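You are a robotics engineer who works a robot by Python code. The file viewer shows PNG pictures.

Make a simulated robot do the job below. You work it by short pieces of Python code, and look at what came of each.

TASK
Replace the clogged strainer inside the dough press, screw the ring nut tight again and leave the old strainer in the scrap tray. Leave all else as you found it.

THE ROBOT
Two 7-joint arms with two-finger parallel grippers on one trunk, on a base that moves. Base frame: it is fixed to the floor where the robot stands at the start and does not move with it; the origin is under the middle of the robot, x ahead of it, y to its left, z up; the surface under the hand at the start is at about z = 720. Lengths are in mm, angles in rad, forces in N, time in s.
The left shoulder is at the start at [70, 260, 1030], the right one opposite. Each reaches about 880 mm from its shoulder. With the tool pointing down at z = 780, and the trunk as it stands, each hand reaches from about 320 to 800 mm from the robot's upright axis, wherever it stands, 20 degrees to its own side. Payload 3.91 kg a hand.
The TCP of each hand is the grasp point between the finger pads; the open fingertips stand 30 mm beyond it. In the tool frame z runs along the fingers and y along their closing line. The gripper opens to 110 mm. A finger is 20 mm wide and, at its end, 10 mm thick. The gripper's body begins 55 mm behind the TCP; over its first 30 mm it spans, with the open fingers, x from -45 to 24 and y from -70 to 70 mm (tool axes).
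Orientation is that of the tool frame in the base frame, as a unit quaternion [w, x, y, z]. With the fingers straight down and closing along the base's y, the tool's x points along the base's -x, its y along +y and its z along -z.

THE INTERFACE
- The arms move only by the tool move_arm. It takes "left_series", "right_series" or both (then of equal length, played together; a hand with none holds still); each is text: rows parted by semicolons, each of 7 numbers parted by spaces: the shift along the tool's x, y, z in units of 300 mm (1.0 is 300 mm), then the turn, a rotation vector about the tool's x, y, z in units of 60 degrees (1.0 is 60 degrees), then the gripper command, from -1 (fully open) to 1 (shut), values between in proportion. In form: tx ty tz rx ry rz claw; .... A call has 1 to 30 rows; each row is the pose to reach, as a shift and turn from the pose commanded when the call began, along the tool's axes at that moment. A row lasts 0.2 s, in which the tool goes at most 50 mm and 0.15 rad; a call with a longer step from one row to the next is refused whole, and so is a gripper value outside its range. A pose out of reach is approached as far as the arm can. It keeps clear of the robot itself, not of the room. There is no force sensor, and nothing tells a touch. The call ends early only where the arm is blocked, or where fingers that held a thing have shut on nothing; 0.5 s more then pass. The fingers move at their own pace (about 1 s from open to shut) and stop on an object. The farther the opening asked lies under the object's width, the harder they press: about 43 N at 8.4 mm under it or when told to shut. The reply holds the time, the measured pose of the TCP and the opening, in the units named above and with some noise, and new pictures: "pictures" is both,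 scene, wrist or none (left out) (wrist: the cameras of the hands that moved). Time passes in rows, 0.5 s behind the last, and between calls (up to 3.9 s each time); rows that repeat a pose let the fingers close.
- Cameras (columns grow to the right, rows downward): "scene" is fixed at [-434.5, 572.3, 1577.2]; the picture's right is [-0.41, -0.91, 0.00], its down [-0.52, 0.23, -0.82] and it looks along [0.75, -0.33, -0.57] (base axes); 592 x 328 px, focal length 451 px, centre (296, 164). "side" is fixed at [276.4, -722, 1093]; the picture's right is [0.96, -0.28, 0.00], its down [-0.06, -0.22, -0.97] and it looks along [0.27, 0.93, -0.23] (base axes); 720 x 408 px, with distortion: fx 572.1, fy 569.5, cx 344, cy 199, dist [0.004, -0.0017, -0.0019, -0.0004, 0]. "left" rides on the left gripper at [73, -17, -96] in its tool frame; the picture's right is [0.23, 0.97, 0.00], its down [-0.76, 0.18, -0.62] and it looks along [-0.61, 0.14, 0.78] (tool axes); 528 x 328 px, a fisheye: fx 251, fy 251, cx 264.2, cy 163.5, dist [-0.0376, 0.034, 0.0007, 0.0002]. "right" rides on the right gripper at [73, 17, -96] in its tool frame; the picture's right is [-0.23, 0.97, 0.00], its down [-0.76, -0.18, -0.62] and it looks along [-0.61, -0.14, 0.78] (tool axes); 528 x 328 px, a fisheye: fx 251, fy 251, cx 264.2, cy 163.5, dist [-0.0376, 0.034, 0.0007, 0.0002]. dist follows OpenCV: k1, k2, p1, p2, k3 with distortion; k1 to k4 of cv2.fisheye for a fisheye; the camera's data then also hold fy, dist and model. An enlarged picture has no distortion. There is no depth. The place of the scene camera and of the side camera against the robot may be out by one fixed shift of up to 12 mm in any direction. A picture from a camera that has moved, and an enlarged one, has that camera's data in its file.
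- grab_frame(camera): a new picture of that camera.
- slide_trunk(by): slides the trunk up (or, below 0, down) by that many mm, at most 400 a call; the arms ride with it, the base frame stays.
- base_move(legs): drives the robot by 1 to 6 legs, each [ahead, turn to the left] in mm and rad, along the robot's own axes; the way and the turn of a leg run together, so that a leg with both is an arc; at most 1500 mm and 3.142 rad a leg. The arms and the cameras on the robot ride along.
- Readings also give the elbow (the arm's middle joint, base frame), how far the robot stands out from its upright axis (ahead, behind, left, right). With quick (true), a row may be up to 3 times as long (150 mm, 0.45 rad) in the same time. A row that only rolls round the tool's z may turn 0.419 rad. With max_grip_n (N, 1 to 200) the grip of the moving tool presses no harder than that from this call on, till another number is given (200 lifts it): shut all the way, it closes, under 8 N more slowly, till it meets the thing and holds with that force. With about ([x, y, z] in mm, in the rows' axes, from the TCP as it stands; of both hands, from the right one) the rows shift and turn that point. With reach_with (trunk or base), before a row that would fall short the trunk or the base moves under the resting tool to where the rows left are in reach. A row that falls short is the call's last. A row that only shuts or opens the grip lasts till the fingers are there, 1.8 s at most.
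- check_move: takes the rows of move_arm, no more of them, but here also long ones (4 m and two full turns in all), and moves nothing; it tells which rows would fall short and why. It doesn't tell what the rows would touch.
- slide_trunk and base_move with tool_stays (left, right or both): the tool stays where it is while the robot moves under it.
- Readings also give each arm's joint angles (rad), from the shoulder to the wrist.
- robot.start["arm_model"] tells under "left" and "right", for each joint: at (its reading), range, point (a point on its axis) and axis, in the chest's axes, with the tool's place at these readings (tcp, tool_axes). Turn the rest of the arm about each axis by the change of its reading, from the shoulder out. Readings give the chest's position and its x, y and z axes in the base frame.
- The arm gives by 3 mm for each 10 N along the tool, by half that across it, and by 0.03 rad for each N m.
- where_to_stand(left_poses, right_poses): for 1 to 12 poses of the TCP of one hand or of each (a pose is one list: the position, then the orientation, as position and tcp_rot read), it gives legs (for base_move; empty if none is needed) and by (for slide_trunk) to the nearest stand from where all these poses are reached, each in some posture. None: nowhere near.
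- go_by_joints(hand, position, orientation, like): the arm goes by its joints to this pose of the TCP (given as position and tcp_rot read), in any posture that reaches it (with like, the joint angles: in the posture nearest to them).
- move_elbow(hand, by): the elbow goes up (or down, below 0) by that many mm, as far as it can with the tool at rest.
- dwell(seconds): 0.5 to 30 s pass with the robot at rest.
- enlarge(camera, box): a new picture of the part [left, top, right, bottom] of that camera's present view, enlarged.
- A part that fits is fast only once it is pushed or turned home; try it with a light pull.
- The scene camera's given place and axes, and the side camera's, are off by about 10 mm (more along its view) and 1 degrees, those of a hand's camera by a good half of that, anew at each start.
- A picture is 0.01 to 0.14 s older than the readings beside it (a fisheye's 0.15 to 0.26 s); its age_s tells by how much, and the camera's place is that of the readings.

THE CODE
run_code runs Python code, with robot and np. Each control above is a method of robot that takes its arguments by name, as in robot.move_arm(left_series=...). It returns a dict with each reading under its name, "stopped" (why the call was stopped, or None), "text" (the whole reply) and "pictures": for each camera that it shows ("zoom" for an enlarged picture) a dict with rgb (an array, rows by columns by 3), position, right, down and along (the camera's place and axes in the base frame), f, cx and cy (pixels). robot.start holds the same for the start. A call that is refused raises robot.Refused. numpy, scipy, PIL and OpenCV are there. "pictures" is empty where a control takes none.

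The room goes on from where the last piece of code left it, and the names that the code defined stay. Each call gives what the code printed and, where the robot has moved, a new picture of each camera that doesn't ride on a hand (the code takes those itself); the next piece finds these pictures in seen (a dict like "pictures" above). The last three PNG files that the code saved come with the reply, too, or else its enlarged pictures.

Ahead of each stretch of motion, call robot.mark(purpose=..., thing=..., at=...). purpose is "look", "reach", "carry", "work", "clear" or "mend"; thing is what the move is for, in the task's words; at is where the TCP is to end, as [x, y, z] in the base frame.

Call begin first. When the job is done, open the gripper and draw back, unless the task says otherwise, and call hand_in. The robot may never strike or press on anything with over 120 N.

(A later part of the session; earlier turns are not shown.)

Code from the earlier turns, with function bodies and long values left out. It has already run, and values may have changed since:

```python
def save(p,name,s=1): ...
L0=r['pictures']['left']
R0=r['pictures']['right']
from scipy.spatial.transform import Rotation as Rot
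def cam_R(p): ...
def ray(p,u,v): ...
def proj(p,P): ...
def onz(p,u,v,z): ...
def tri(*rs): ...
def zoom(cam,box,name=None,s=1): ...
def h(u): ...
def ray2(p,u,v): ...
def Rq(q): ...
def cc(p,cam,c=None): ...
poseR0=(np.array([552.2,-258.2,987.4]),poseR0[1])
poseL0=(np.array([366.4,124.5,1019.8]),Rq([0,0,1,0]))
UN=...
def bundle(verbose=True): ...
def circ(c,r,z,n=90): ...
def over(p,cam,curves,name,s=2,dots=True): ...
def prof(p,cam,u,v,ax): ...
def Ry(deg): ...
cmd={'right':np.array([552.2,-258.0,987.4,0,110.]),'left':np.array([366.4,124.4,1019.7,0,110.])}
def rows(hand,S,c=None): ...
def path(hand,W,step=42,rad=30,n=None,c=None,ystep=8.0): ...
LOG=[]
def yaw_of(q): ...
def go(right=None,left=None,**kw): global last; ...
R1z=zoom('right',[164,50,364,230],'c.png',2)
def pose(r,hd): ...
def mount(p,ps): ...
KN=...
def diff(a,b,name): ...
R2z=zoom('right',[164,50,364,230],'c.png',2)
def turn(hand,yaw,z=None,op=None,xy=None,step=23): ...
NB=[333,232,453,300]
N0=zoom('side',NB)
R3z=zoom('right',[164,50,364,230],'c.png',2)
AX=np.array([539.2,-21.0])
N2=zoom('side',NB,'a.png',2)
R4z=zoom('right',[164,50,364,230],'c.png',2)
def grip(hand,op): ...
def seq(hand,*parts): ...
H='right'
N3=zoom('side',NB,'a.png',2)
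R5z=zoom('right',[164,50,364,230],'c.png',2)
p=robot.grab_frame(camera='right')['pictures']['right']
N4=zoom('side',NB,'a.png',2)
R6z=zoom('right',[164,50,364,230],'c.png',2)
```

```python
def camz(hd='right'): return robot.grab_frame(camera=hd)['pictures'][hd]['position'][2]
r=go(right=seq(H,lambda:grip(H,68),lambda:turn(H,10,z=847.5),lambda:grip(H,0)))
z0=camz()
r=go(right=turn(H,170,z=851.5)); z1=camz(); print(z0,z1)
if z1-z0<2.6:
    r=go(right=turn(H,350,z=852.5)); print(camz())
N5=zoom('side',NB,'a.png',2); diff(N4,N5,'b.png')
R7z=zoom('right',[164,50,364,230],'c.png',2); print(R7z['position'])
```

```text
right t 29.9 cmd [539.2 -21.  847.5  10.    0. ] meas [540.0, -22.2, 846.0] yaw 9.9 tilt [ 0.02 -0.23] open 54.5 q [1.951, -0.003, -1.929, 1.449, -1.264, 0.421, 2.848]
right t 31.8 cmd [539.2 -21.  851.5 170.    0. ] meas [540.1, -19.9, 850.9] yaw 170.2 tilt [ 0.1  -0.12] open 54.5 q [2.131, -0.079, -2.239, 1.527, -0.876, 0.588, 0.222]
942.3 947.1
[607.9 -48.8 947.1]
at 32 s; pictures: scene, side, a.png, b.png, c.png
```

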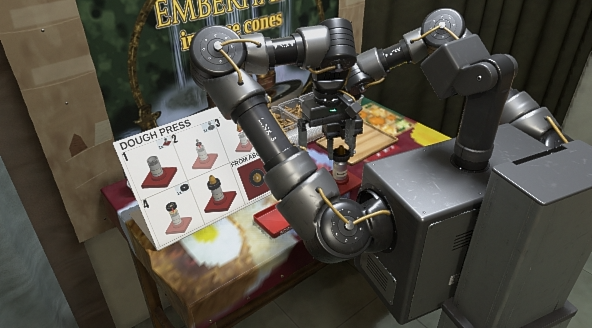

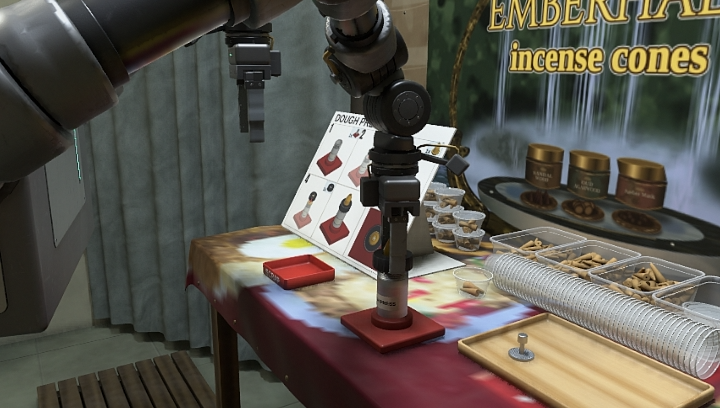

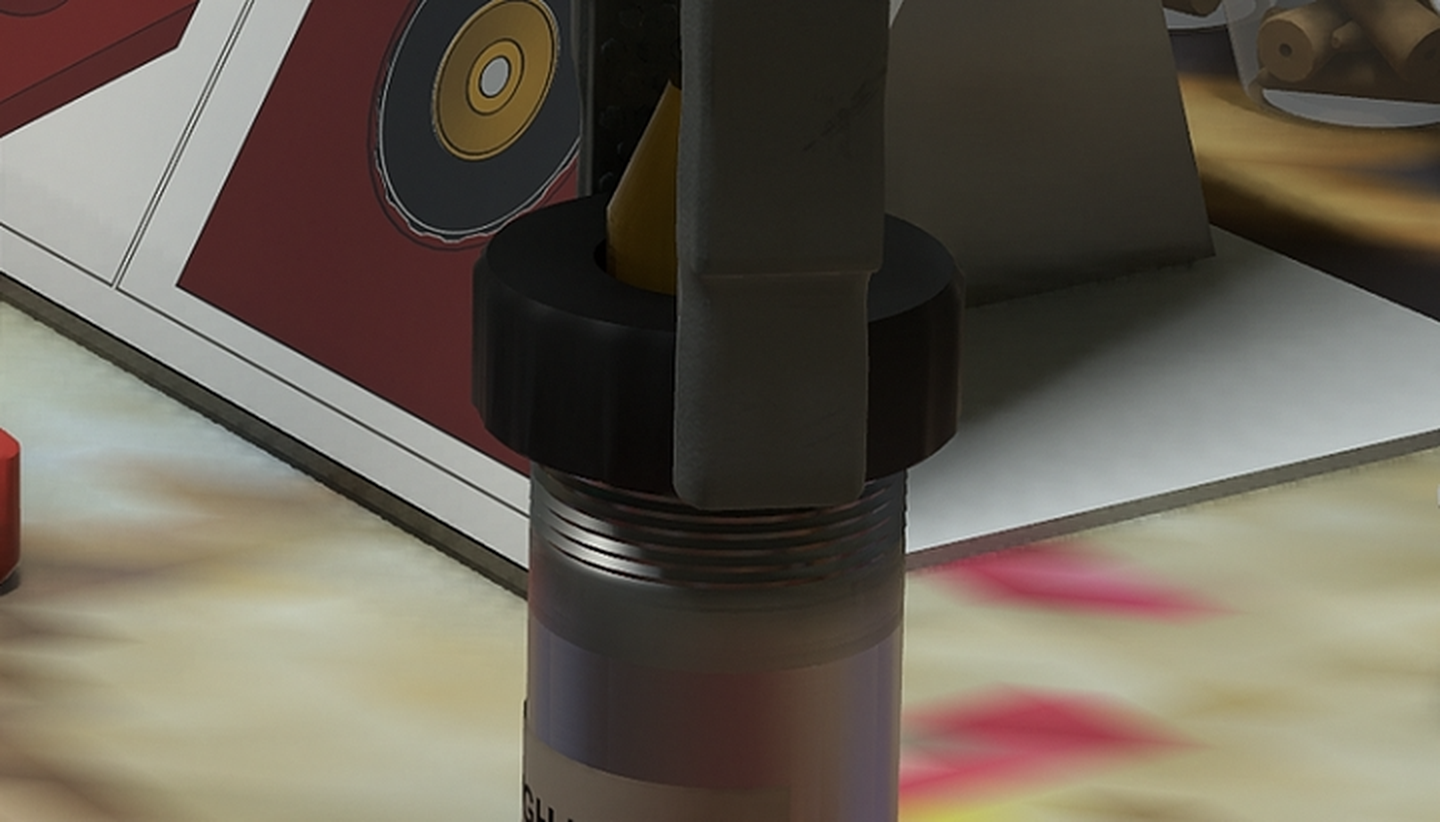

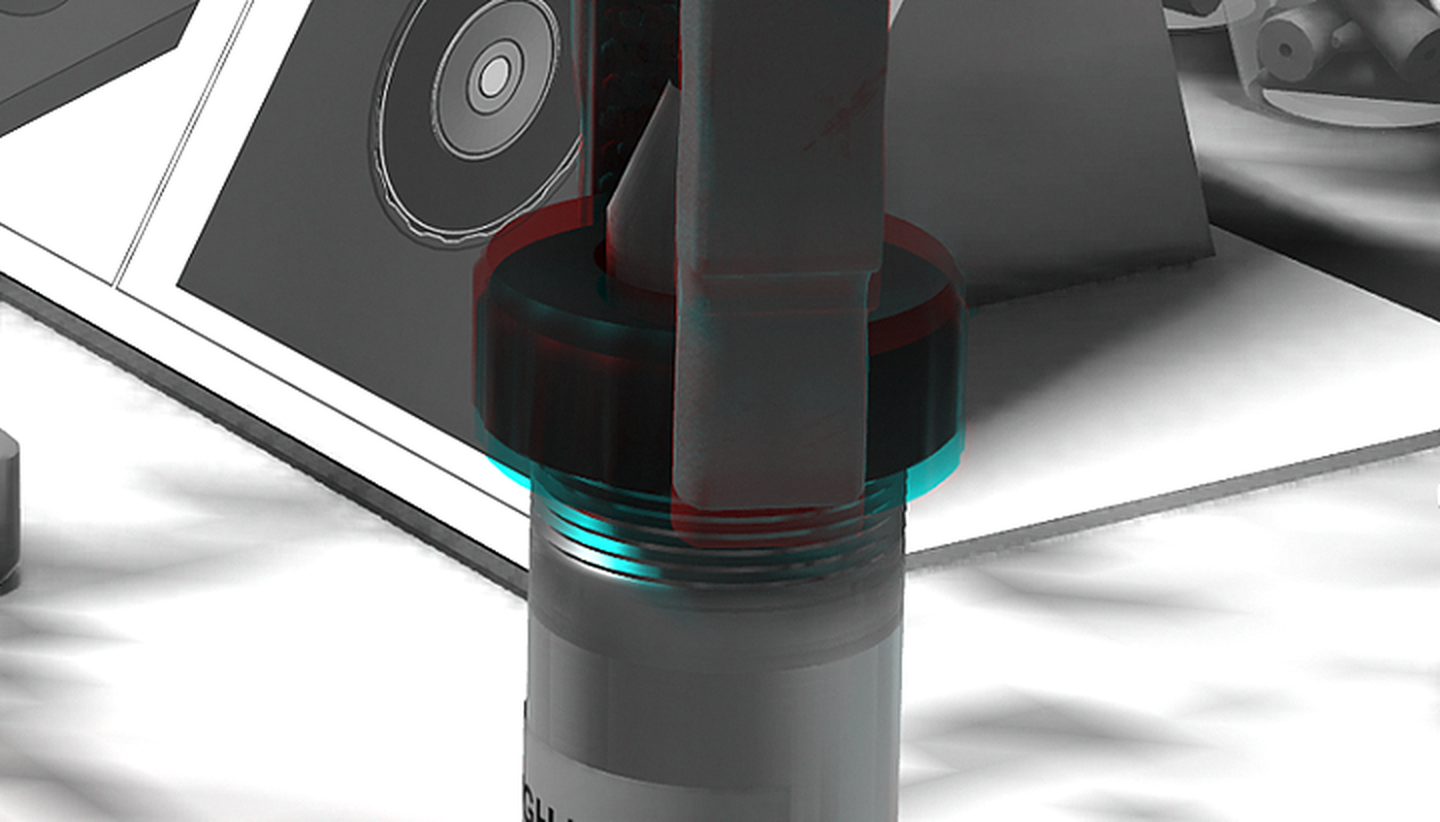

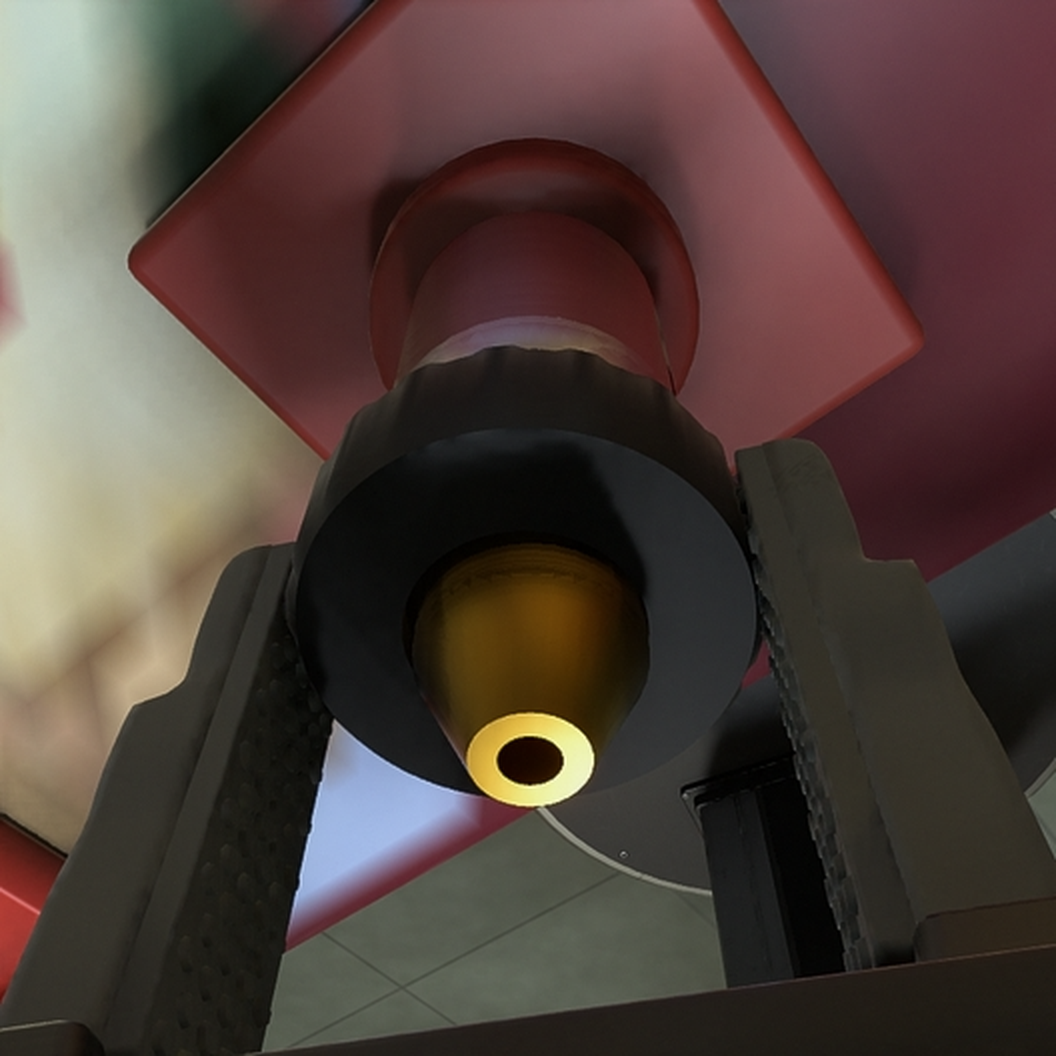

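```python
NUT=np.array([568.,-222.])
SR=path('right',[[*AX,915,170,0],[*NUT,880,200,0],[*NUT,753.5,200,0]],rad=[16,70],step=38)
SL=path('left',[[*AX,925,45,52],[*AX,859,45,48]],rad=35,step=38)
def pad(S,hand,before=0,total=None):
    S=[cmd[hand].copy()]*before+list(S)
    if total: S+= [S[-1]]*(total-len(S))
    return S
n=len(SR)+1
SL=pad(SL,'left',n-len(SL)); SR=pad(SR,'right',0,n)
print(np.c_[np.array(SR),np.array(SL),np.linalg.norm((np.array(SR)-np.array(SL))[:,:2],axis=1)])
print(robot.check_move(right_series=rows('right',SR),left_series=rows('left',SL))['text'])
print(robot.check_move(right_series=rows('right',[[*AX,915,170,0],[673.5,-141.5,850,249,30],[673.5,-141.5,770,249,30]]))['text'])
print(robot.check_move(left_series=rows('left',[[*AX,925,45,52],[390,440,935,45,30]][1:]))['text'])
print(robot.check_move(right_series=rows('right',[[*AX,915,249,0],[454,222,850,249,30],[454,222,770,249,30]]),left_series=rows('left',[[390,440,935,45,30]]*3))['text'])
```

```text
[[ 539.2   -21.    868.31  170.      0.    366.4   124.4  1019.7     0.    110.    225.83]
 [ 539.22  -21.15  901.92  170.02    0.    366.4   124.4  1019.7     0.    110.    225.95]
 [ 543.56  -51.41  909.7   174.54    0.    377.26  115.26 1013.75    2.83  106.36  235.45]
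 [ 548.73  -87.48  903.42  179.92    0.    398.97   96.99 1001.85    8.48   99.07  237.61]
 [ 553.89 -123.55  897.14  185.31    0.    422.86   76.9   988.76   14.7    91.05  239.48]
 [ 559.06 -159.57  890.61  190.68    0.    446.74   56.8   975.67   20.92   83.03  243.78]
 [ 563.9  -193.37  877.04  195.73    0.    470.63   36.7   962.58   27.14   75.02  248.25]
 [ 567.17 -216.24  848.9   199.14    0.    494.51   16.6   949.49   33.36   67.    243.91]
 [ 568.   -222.    812.66  200.      0.    518.33   -3.44  936.19   39.57   58.99  224.13]
 [ 568.   -222.    780.62  200.      0.    536.17  -18.45  912.64   44.21   52.17  206.03]
 [ 568.   -222.    760.9   200.      0.    539.2   -21.    883.82   45.     49.5   203.05]
 [ 568.   -222.    753.5   200.      0.    539.2   -21.    865.77   45.     48.41  203.05]
 [ 568.   -222.    753.5   200.      0.    539.2   -21.    859.     45.     48.    203.05]]
every row is in reach
every row is in reach
every row is in reach
right hand would fall short: row 2, 3 (row 2: the arm would meet the robot's body; short by 100.0 mm and 0.0 rad; no clear posture reaches the last pose from here; it does with the tool turned by [0.471, 0.209, 0.0] rad about the base axes; with reach_with the robot looks for a place from which the rows are in reach)
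at 32 s; pictures: scene, side
```

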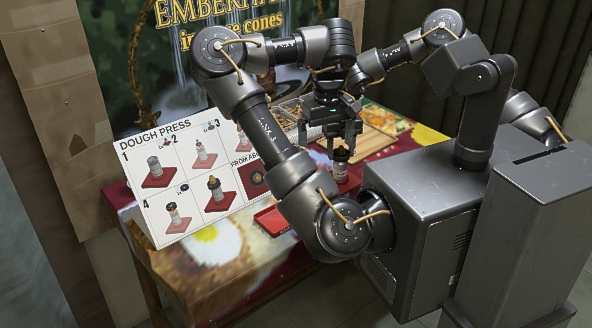

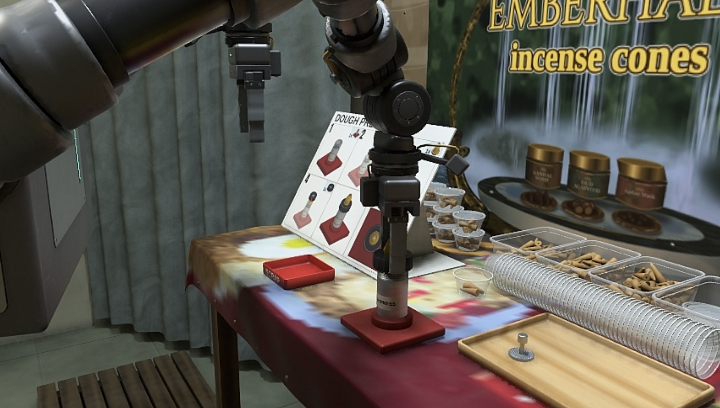

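```python
NUT=np.array([555.,-172.])
robot.mark(purpose='carry',thing='ring nut',at=[*NUT,753.5])
SR=path('right',[[*AX,872,170,0],[*AX,915,170,0],[*NUT,895,200,0],[*NUT,754,200,0]],rad=[1,16,70],step=34)
r=go(right=SR)
N6=zoom('side',NB,'a.png',2)
uv=proj(cc(seen['side'],'side'),[*NUT,735])[0]; print(uv)
Sn=zoom('side',[uv[0]-60,340,uv[0]+60,408],'b.png',2)
R8z=zoom('right',[164,50,364,230],'c.png',2); print(R8z['position'])
```

```text
right t 34.9 cmd [ 555. -172.  754.  200.    0.] meas [551.4, -172.2, 753.3] yaw -159.9 tilt [-0.13  0.09] open 54.5 q [1.895, 0.288, -2.213, 1.649, -1.004, 0.272, -0.583]
[449.08 372.81]
[ 625.1 -162.1  850.1]
at 35 s; pictures: scene, side, a.png, b.png, c.png
```

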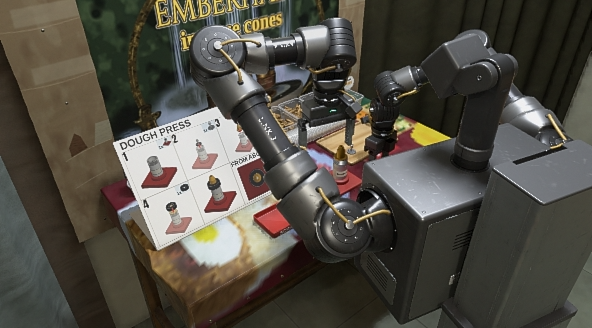

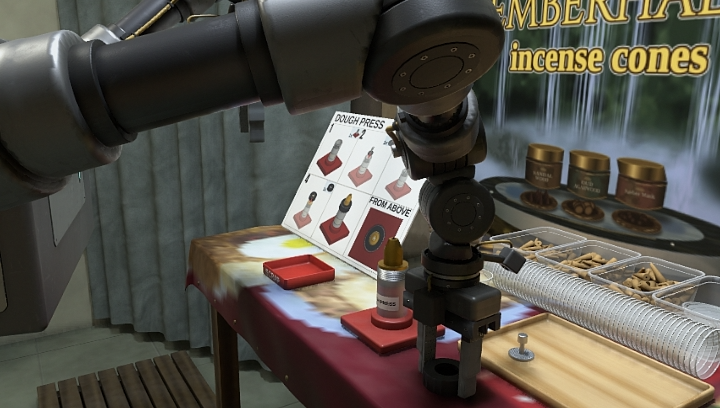

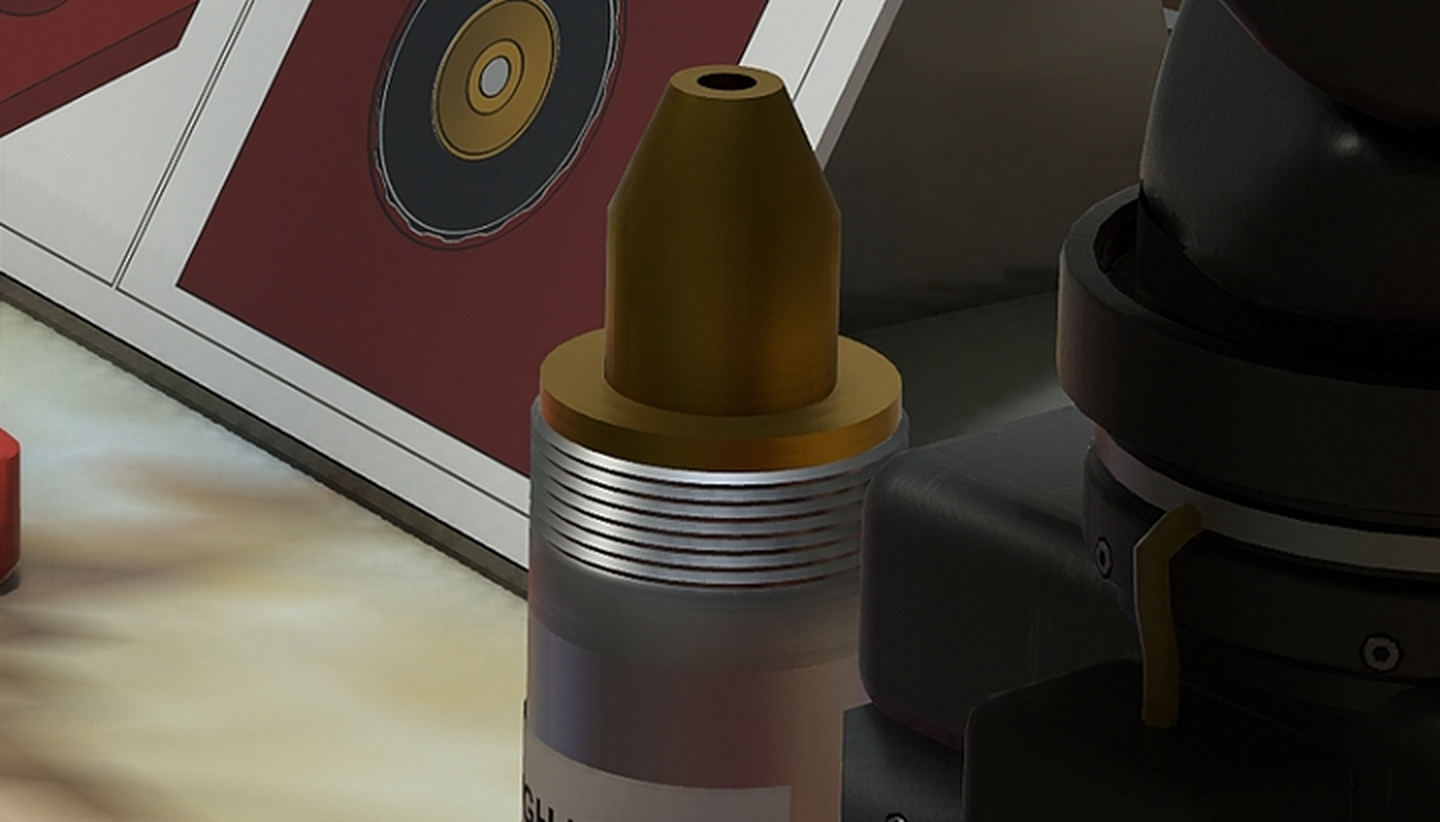

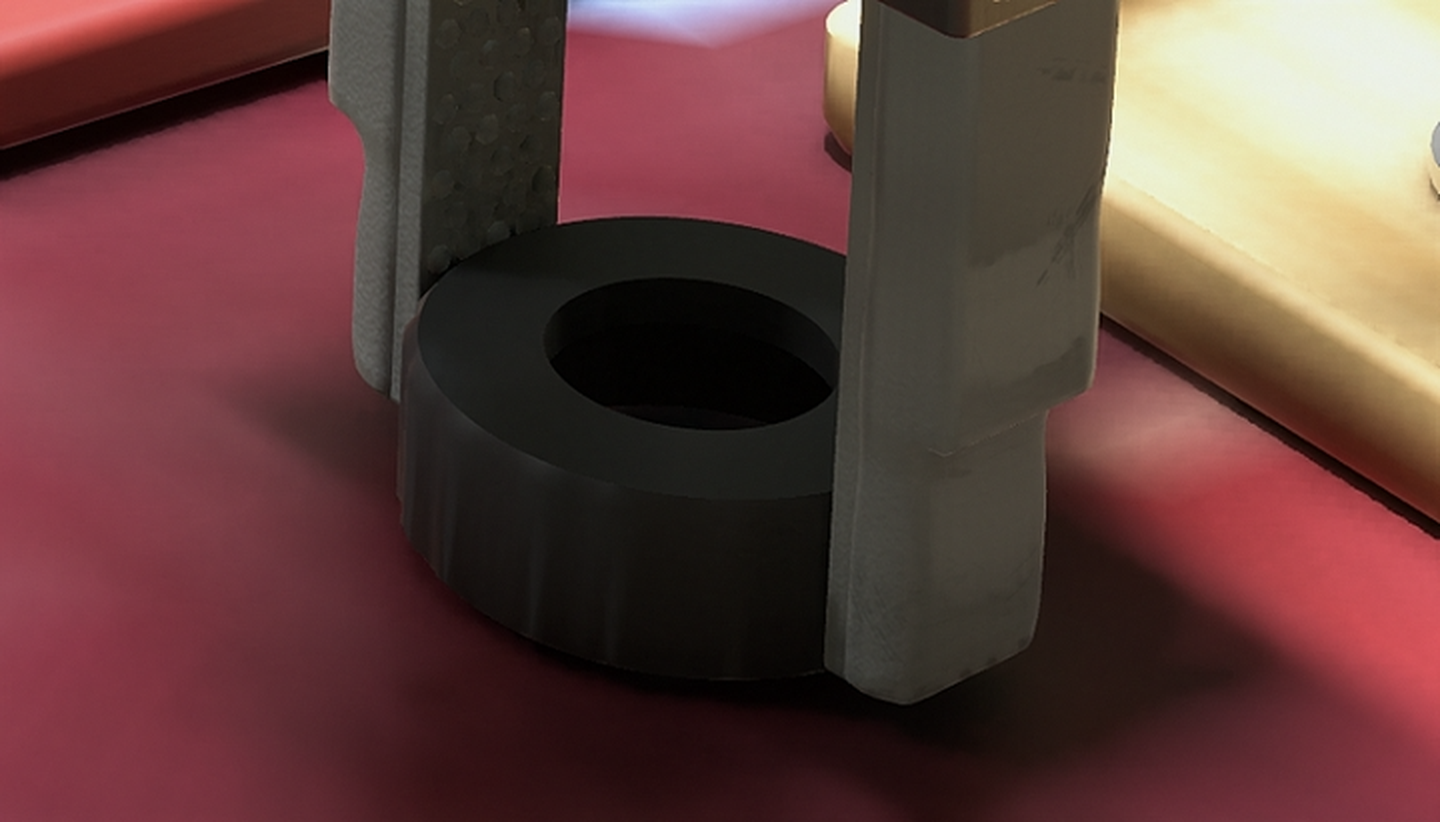

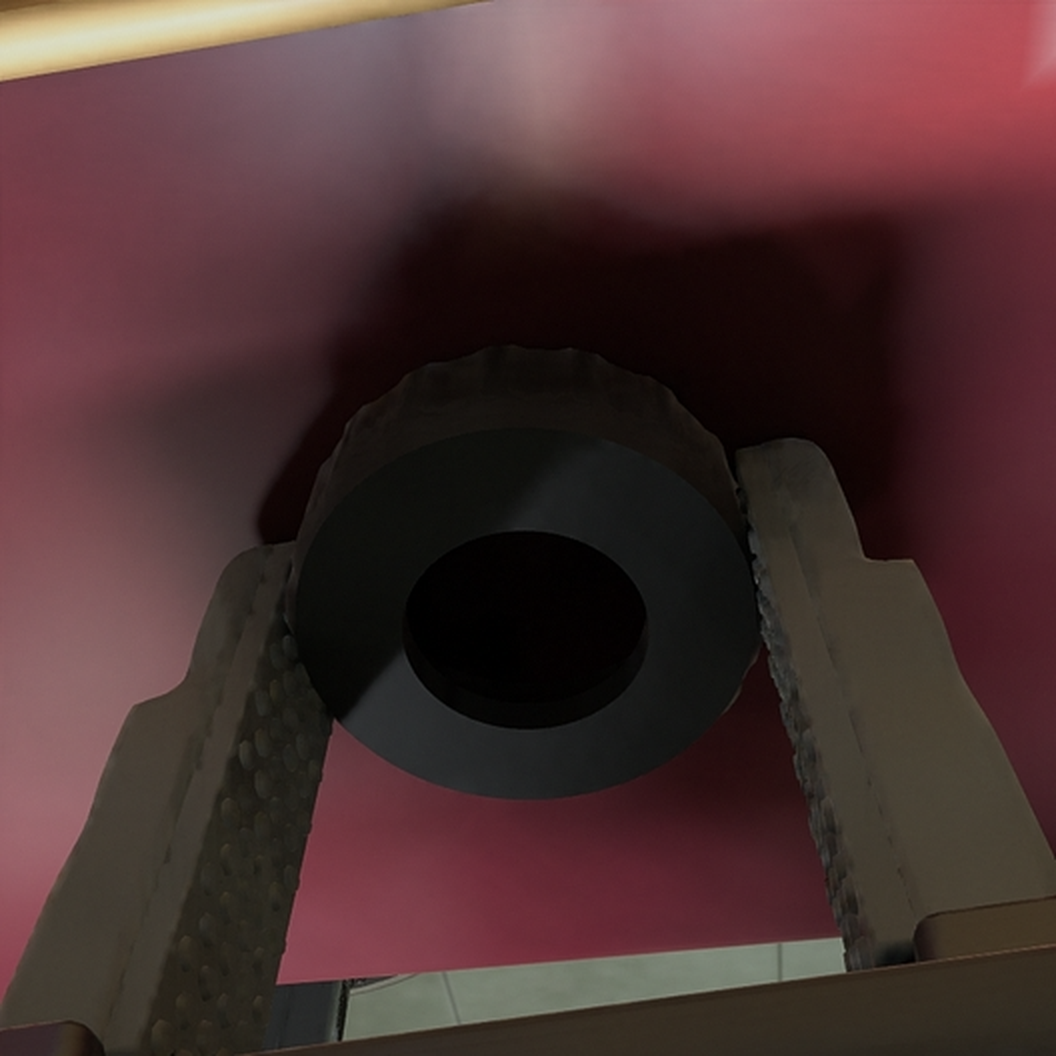

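```python
print(last['text'])
for hd,c,rr in LOG: print(rr['chest position'],rr['chest axes'][0],rr['robot x, y, heading'])
for n,uv in dict(flTL=(541,373),flTR=(902,385),flBL=(541,403),flBR=(901,416),barT=(531,408),coneL=(608,208),coneR=(841,214),tipL=(670,80),tipR=(784,84)).items():
    print(n,prof(N6,'side',*uv,AX))
print(tri(ray2(cc(Sn,'side'),694,354),ray2(cc(R8z,'right'),526,627)))
MT={'right':mount(R0,poseR0),'left':mount(L0,poseL0)}
MT['right']=(np.array([72.7,17.0,-96.0]),MT['right'][1])
def tcp_from(p,hd='right'):
    t,M=MT[hd]; R=cam_R(p)@M.T; return np.array(p['position'])-R@t,Rot.from_matrix(R)
for p in (R1z,R2z,R3z,R4z,R5z,R6z,R7z,R8z):
    P,R=tcp_from(p); print(P,np.degrees(R.apply([0,0,1])[:2]))
```

```text
time: 34.9
left_position: [367.3, 123.4, 1018.4]
left_tcp_rot: [0.001, -0.001, 1.0, 0.0]
left_opening: 109.9
left_joint angles: [2.269, 0.379, -1.477, 2.173, -1.459, 0.731, -2.845]
left_elbow: [348.0, 371.6, 1264.8]
right_position: [551.4, -172.2, 753.3]
right_tcp_rot: [-0.001, 0.985, 0.175, -0.001]
right_opening: 54.5
right_joint angles: [1.895, 0.288, -2.213, 1.649, -1.004, 0.272, -0.583]
right_elbow: [426.3, -344.9, 1130.4]
right joints allow a turn about the tool's z of: [3.665, -2.443]
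trunk travel left (down, up): [-540.0, 400.0]
robot x, y, heading: [0.7, -0.9, -0.005]
stands out: [652.0, 284.0, 435.0, 420.0]
chest position: [-0.5, -0.0, 1030.0]
chest axes: [[1.0, 0.0, -0.0002], [0.0, 1.0, 0.0], [0.0002, 0.0, 1.0]]
[0.0, 0.5, 1029.4] [1.0, 0.0, -0.0003] [0.7, -0.9, -0.005]
[-0.6, -0.3, 1029.4] [1.0, -0.0004, 0.0003] [0.7, -0.9, -0.005]
[0.1, -0.1, 1029.5] [1.0, 0.0001, -0.0004] [0.7, -0.9, -0.005]
[0.1, 0.2, 1029.3] [1.0, -0.0001, -0.0004] [0.7, -0.9, -0.005]
[0.0, -0.6, 1030.7] [1.0, 0.0, -0.0003] [0.7, -0.9, -0.005]
[1.3, -0.6, 1030.1] [1.0, 0.0, -0.0012] [0.8, -0.9, -0.005]
[0.6, -1.3, 1029.6] [1.0, -0.0002, -0.0001] [0.7, -0.9, -0.005]
[0.2, 0.1, 1029.3] [1.0, -0.0002, -0.001] [0.7, -0.9, -0.005]
[-0.5, -0.5, 1030.1] [1.0, 0.0, -0.0001] [0.7, -0.9, -0.005]
[-0.4, -0.5, 1030.1] [1.0, 0.0, -0.0002] [0.7, -0.9, -0.005]
[-0.5, -0.0, 1030.0] [1.0, 0.0, -0.0002] [0.7, -0.9, -0.005]
flTL (20.9, 823.1)
flTR (20.9, 822.9)
flBL (20.9, 819.4)
flBR (20.9, 819.1)
barT (22.0, 818.8)
coneL (13.4, 843.4)
coneR (13.5, 843.4)
tipL (6.5, 859.0)
tipR (6.6, 858.9)
(array([ 551.71, -171.21,  740.2 ]), [0.5, 0.5])
[539.87 -21.34 841.22] [-0.24 -0.09]
[538.12 -21.91 841.19] [-0.15 -0.36]
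[539.99 -20.87 842.09] [0.14 0.27]
[537.63 -20.62 843.26] [-0.31 -0.25]
[539.41 -20.93 843.35] [-0.18 -0.15]
[537.86 -20.57 846.55] [-0.25 -0.48]
[538.99 -20.06 851.1 ] [-0.03 -0.08]
[ 550.75 -171.04  754.27] [-0.14  0.05]
at 35 s; pictures: none, as the robot has not moved
```

```python
robot.mark(purpose='clear',thing='ring nut',at=[*NUT,754])
r=go(right=grip(H,72))
p=robot.grab_frame(camera='right')['pictures']['right']; print(tcp_from(p)[0])
robot.mark(purpose='reach',thing='nozzle',at=[*AX,857])
r=go(right=path(H,[[*NUT,905,200,72],[*AX,915,249,50],[*AX,857,249,46]],rad=[70,25],step=40,ystep=8.2))
N7=zoom('side',NB,'a.png',2)
Sn2=zoom('side',[389,340,509,408],'b.png',2)
R9z=zoom('right',[164,50,364,230],'c.png',2); print(tcp_from(R9z)[0])
```

```text
right t 35.4 cmd [ 555. -172.  754.  200.   72.] meas [551.7, -172.3, 753.3] yaw -159.9 tilt [-0.13  0.09] open 72.5 q [1.895, 0.288, -2.213, 1.649, -1.004, 0.272, -0.585]
[ 551.05 -171.12  754.17]
right t 38.5 cmd [539.2 -21.  857.  249.   46. ] meas [540.3, -19.6, 856.8] yaw -111.1 tilt [ 0.16 -0.03] open 47.4 q [2.107, -0.061, -2.173, 1.508, -0.965, 0.567, -1.194]
[538.15 -18.43 856.61]
at 38 s; pictures: scene, side, a.png, b.png, c.png
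```

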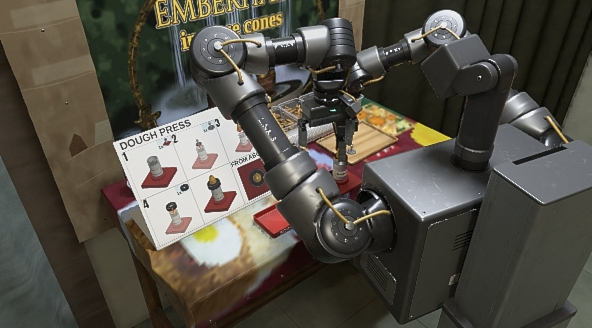

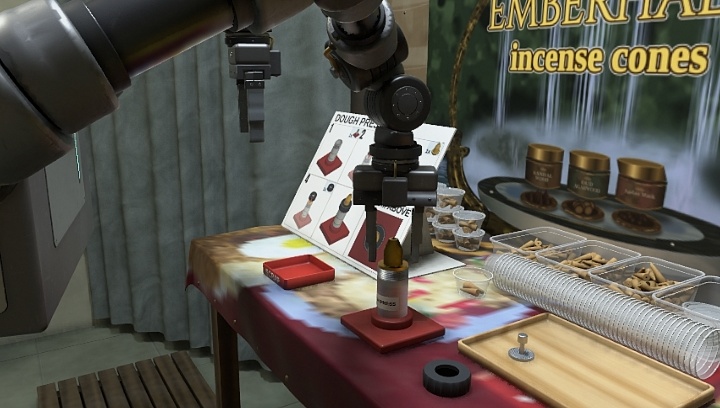

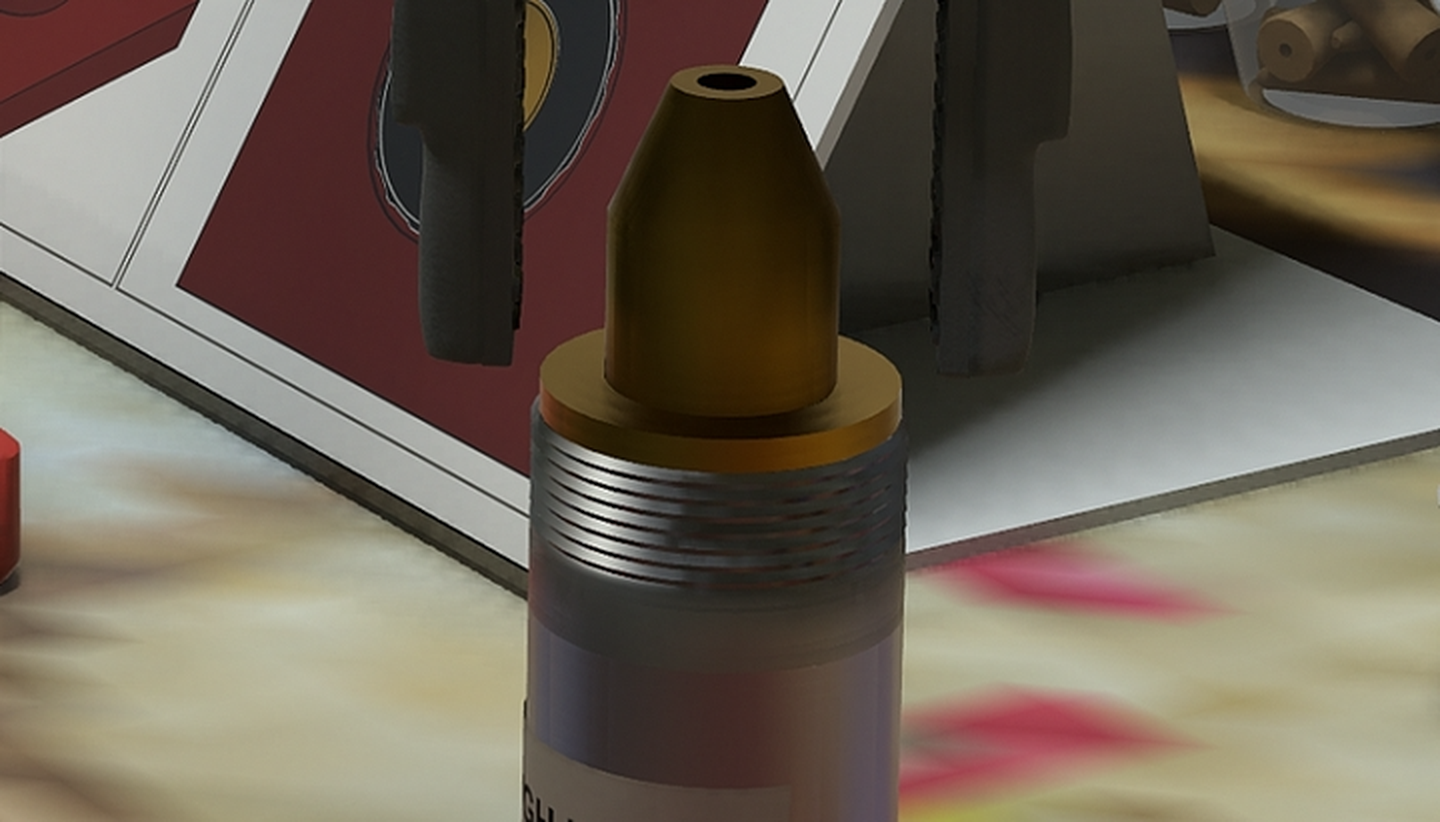

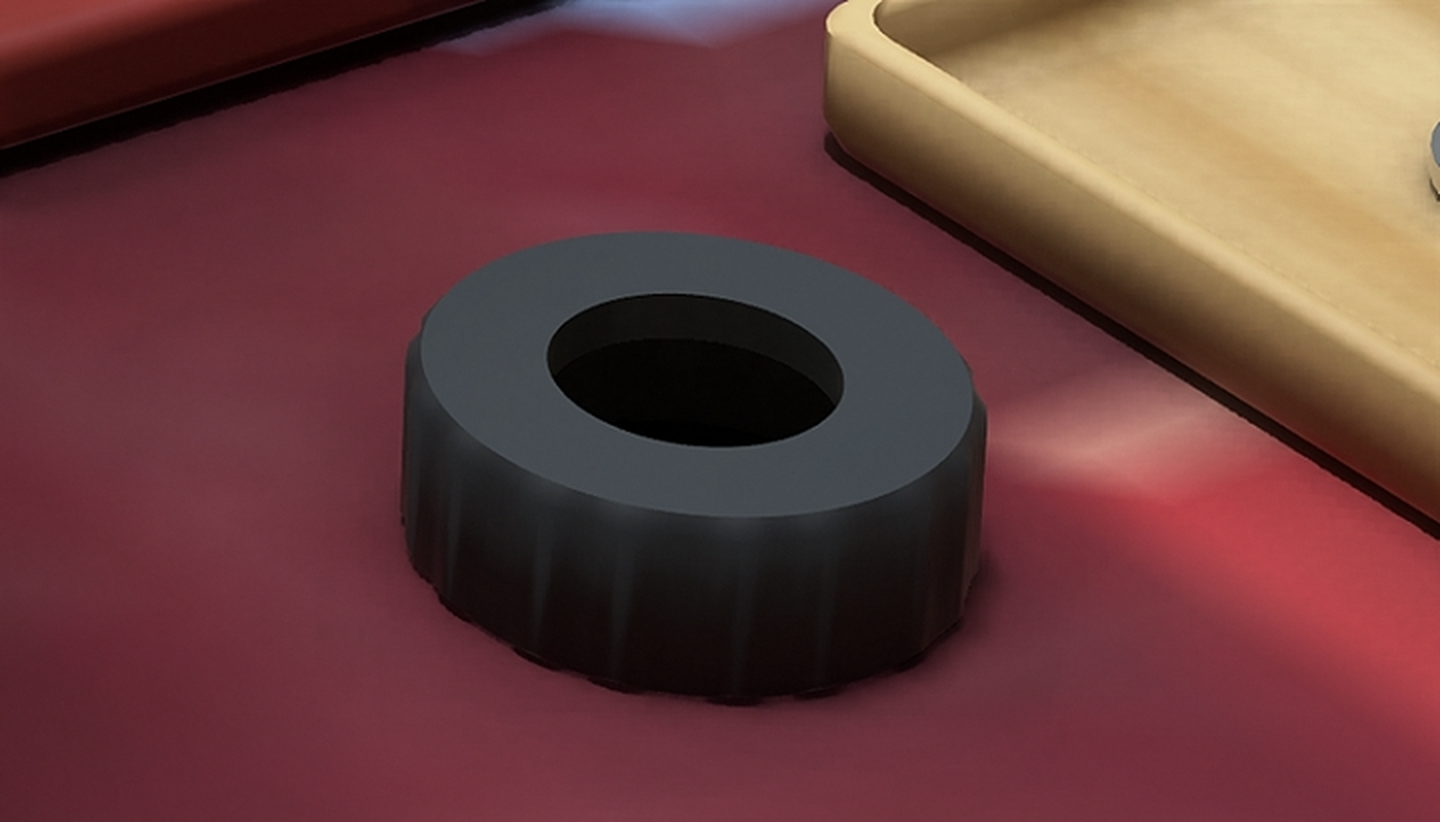

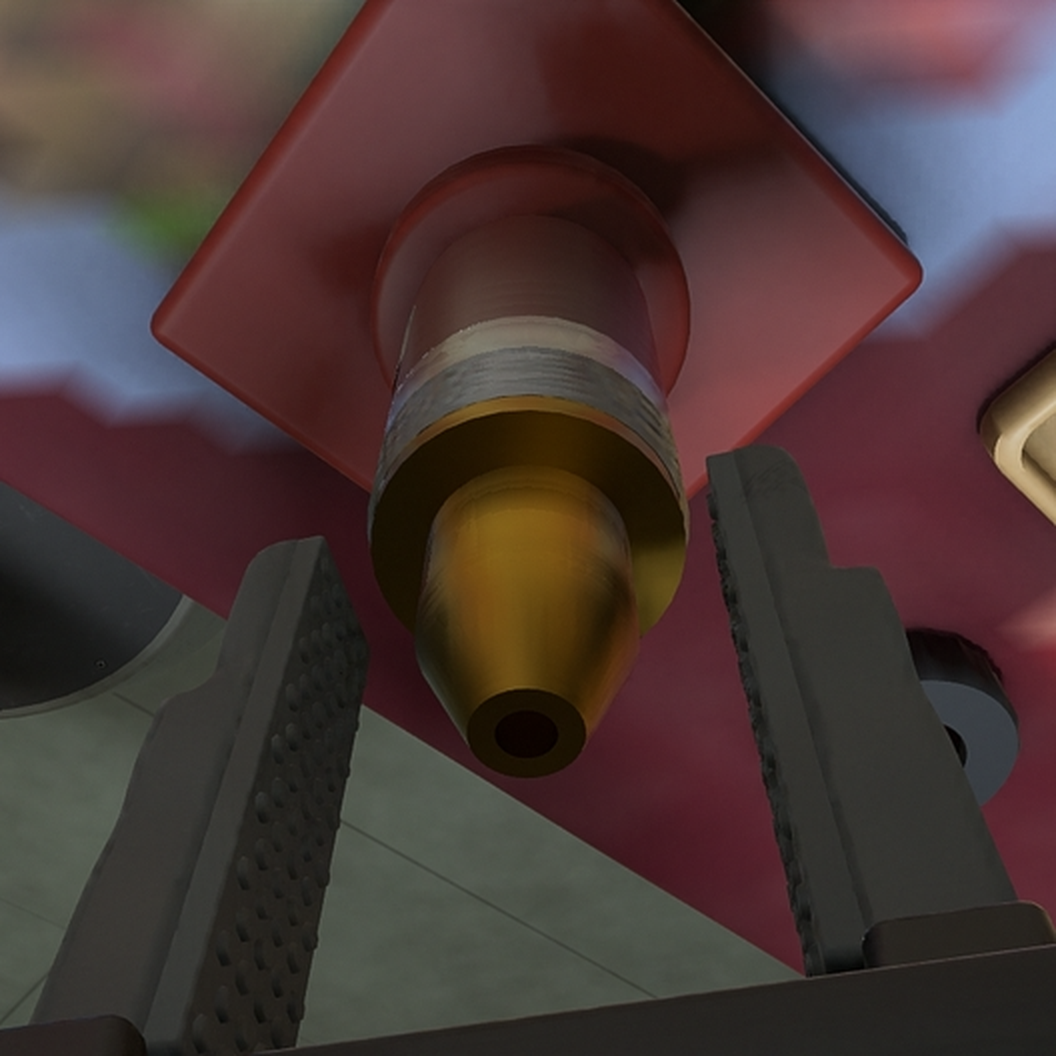

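```python
UN['tip']=UN['tip'][:3]+[('right',p,uv,3.5) for p,uv in[(R1z,(534,815)),(R2z,(522,838)),(R3z,(523,831)),(R4z,(523,823)),(R5z,(521,811)),(R6z,(522,797)),(R7z,(530,760)),(R9z,(526,733))]]+[('side',N6,(727,81),2)]
UN['nutc']=[('side',Sn,(694,353),3),('right',R8z,(526,622),3.5)]
poseR9=tcp_from(R9z); poseR1=tcp_from(R1z)
KN=KN[:17]+[(c,p,poseR1,a,b,s) for c,p,_,a,b,s in KN[17:22]]+[('side',N7,poseR9,(-1,-23.7),(511,365),4),('side',N7,poseR9,(-1,23.7),(937,375),4),('right',R9z,poseR9,(1,-23.7),(323,536),4),('right',R9z,poseR9,(1,23.7),(706,458),4)]
X=bundle()
for p,uv in[(R1z,(534,815)),(R2z,(522,838)),(R3z,(523,831)),(R4z,(523,823)),(R5z,(521,811)),(R6z,(522,797)),(R7z,(530,760)),(R9z,(526,733))]:
    Q=onz(cc(p,'right'),h(uv[0]),h(uv[1]),X['tip'][2]); P,R=tcp_from(p); print(Q,R.inv().apply(Q-P))
```

```text
cost 58.188746171141105 hw 9.604454396890125
[ 0.8 -0.8  0.6 -0.6 -1.2  0.3 -0.1 -0.2  0.2  0.1 -1.  -0.2 -1.4  0.1 -0.3 -0.5  0.3 -0.9  0.6 -0.7  0.1  0.2 -0.4 -0.4  0.4 -0.2  0.2 -0.  -0.2
 -0.1 -0.3  0.1  0.  -0.1  0.1 -0.8  0.1 -0.  -1.6  0.3 -0.4  0.5  2.3  1.1 -0.9 -0.6 -4.1 -0.8  0.6 -0.3 -1.5  0.1  0.3  0.3  0.6 -0.5  0.2  0.3
 -2.5  1.4  3.3 -1.  -1.   0.8  0.4 -0.4 -0.1 -0.8  0.4 -0.1  0.2  0.3  3.8  1.1  0.4  0.6  1.1  0.5  1.8  1.5  0.2  0.7 -1.  -1.6  0.5 -0.8 -0.4
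  0.7 -0.1 -1.2  0.6 -1.  -0.   0.  -0.   0.1  0.  -0.   0.   0.  -0.1 -0.2 -0.2  0.4 -0.7  0.4 -0.3  0.7 -0.5 -0.5  0.8 -0.1  0.2 -0.1  0.1 -0.3
  0.1 -0.1  0.  -0.3 -0.5 -0.9 -0.2 -0.2 -0.5  0.7  0.1  0.   0.1  0.1 -0.  -0.  -0.  -0.   0.6  0.4 -0.7  0.7 -0.6 -0.5 -0.7 -0.3 -0.5  0.3  0.6
 -1.  -0.5 -0.5  0.3  0.3 -0.9 -1.1  0.1  0.6 -0.4  0.2  0.3 -1.2 -0.3  2.4 -0.7 -0.5  0.2]
side [-5.66 -4.76 -9.07] [-0.28 -0.46  0.26]
scene [ 5.22 -9.16 -6.52] [-0.46  0.26  0.25]
left [-3.69 -4.27  0.66] [ 0.27 -0.19  0.09]
right [ 1.15 -4.74 -1.43] [ 1.09 -0.31 -0.21]
tip [538.59 -20.72 858.56] [0.15 0.13 0.24]
pn [501.55 -84.44 732.13] [0.55 0.59 0.83]
pl [472.97  18.05 733.31] [0.6  0.86 1.05]
pr [602.42 -59.31 733.72] [1.47 2.25 1.9 ]
knob [ 672.09 -141.44  752.73] [0.8  0.93 0.82]
disc [ 671.52 -142.34  726.5 ] [0.71 0.69 0.8 ]
bd1 [584.92 147.14 723.58] [1.06 1.72 1.88]
bd2 [771.67 201.63 717.06] [3.14 4.8  2.95]
cup [715.39  72.4  752.01] [1.59 2.15 1.42]
tr1 [ 602.71 -101.07  733.68] [1.04 0.99 1.25]
tr2 [ 658.81 -323.97  738.47] [2.82 2.06 3.14]
tr3 [ 826.1  -279.69  735.22] [4.68 2.37 3.84]
nutc [ 551.69 -170.72  739.4 ] [0.38 0.38 0.54]
[538.16 -19.76 858.56] [  1.78   1.56 -17.34]
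[539.14 -21.78 858.56] [ -0.94  -0.25 -17.38]
[539.   -21.05 858.56] [ -0.95  -0.17 -16.47]
[538.7  -20.92 858.56] [ -1.04  -0.2  -15.31]
[538.97 -20.84 858.56] [  0.5   -0.03 -15.21]
[538.58 -20.85 858.56] [ -0.73  -0.26 -12.01]
[538.77 -20.69 858.56] [-0.12  0.67 -7.46]
[537.71 -19.49 858.56] [-1.14 -0.03 -1.95]
at 38 s; pictures: none, as the robot has not moved
```

```python
A1=AX+[-0.3,-0.8]
robot.mark(purpose='reach',thing='nozzle',at=[*A1,856.5])
r=go(right=[[*A1,856.5,249,38],[*A1,856.5,249,0]],max_grip_n=30)
Rnoz=zoom('right',[164,50,364,230]); print(tcp_from(Rnoz)[0]); Nnoz=zoom('side',NB)
NOZ=np.array([688.,-218.])
robot.mark(purpose='carry',thing='nozzle',at=[*NOZ,767])
r=go(right=path(H,[[*A1,900,249,0]],step=20))
N8=zoom('side',[313,205,473,296],'a.png',2)
R10z=zoom('right',[164,50,364,230],'c.png',2); print(tcp_from(R10z)[0])
```

```text
right t 39.7 cmd [538.9 -21.8 856.5 249.    0. ] meas [539.3, -21.5, 856.0] yaw -111.0 tilt [0. 0.] open 26.3 q [2.105, -0.056, -2.171, 1.515, -0.965, 0.567, -1.194]
[538.46 -20.51 855.17]
right t 40.6 cmd [538.9 -21.8 900.  249.    0. ] meas [541.5, -20.8, 899.4] yaw -111.0 tilt [0. 0.] open 26.3 q [2.18, -0.056, -2.154, 1.482, -1.004, 0.658, -1.227]
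[539.32 -19.82 899.54]
at 41 s; pictures: scene, side, a.png, c.png
```

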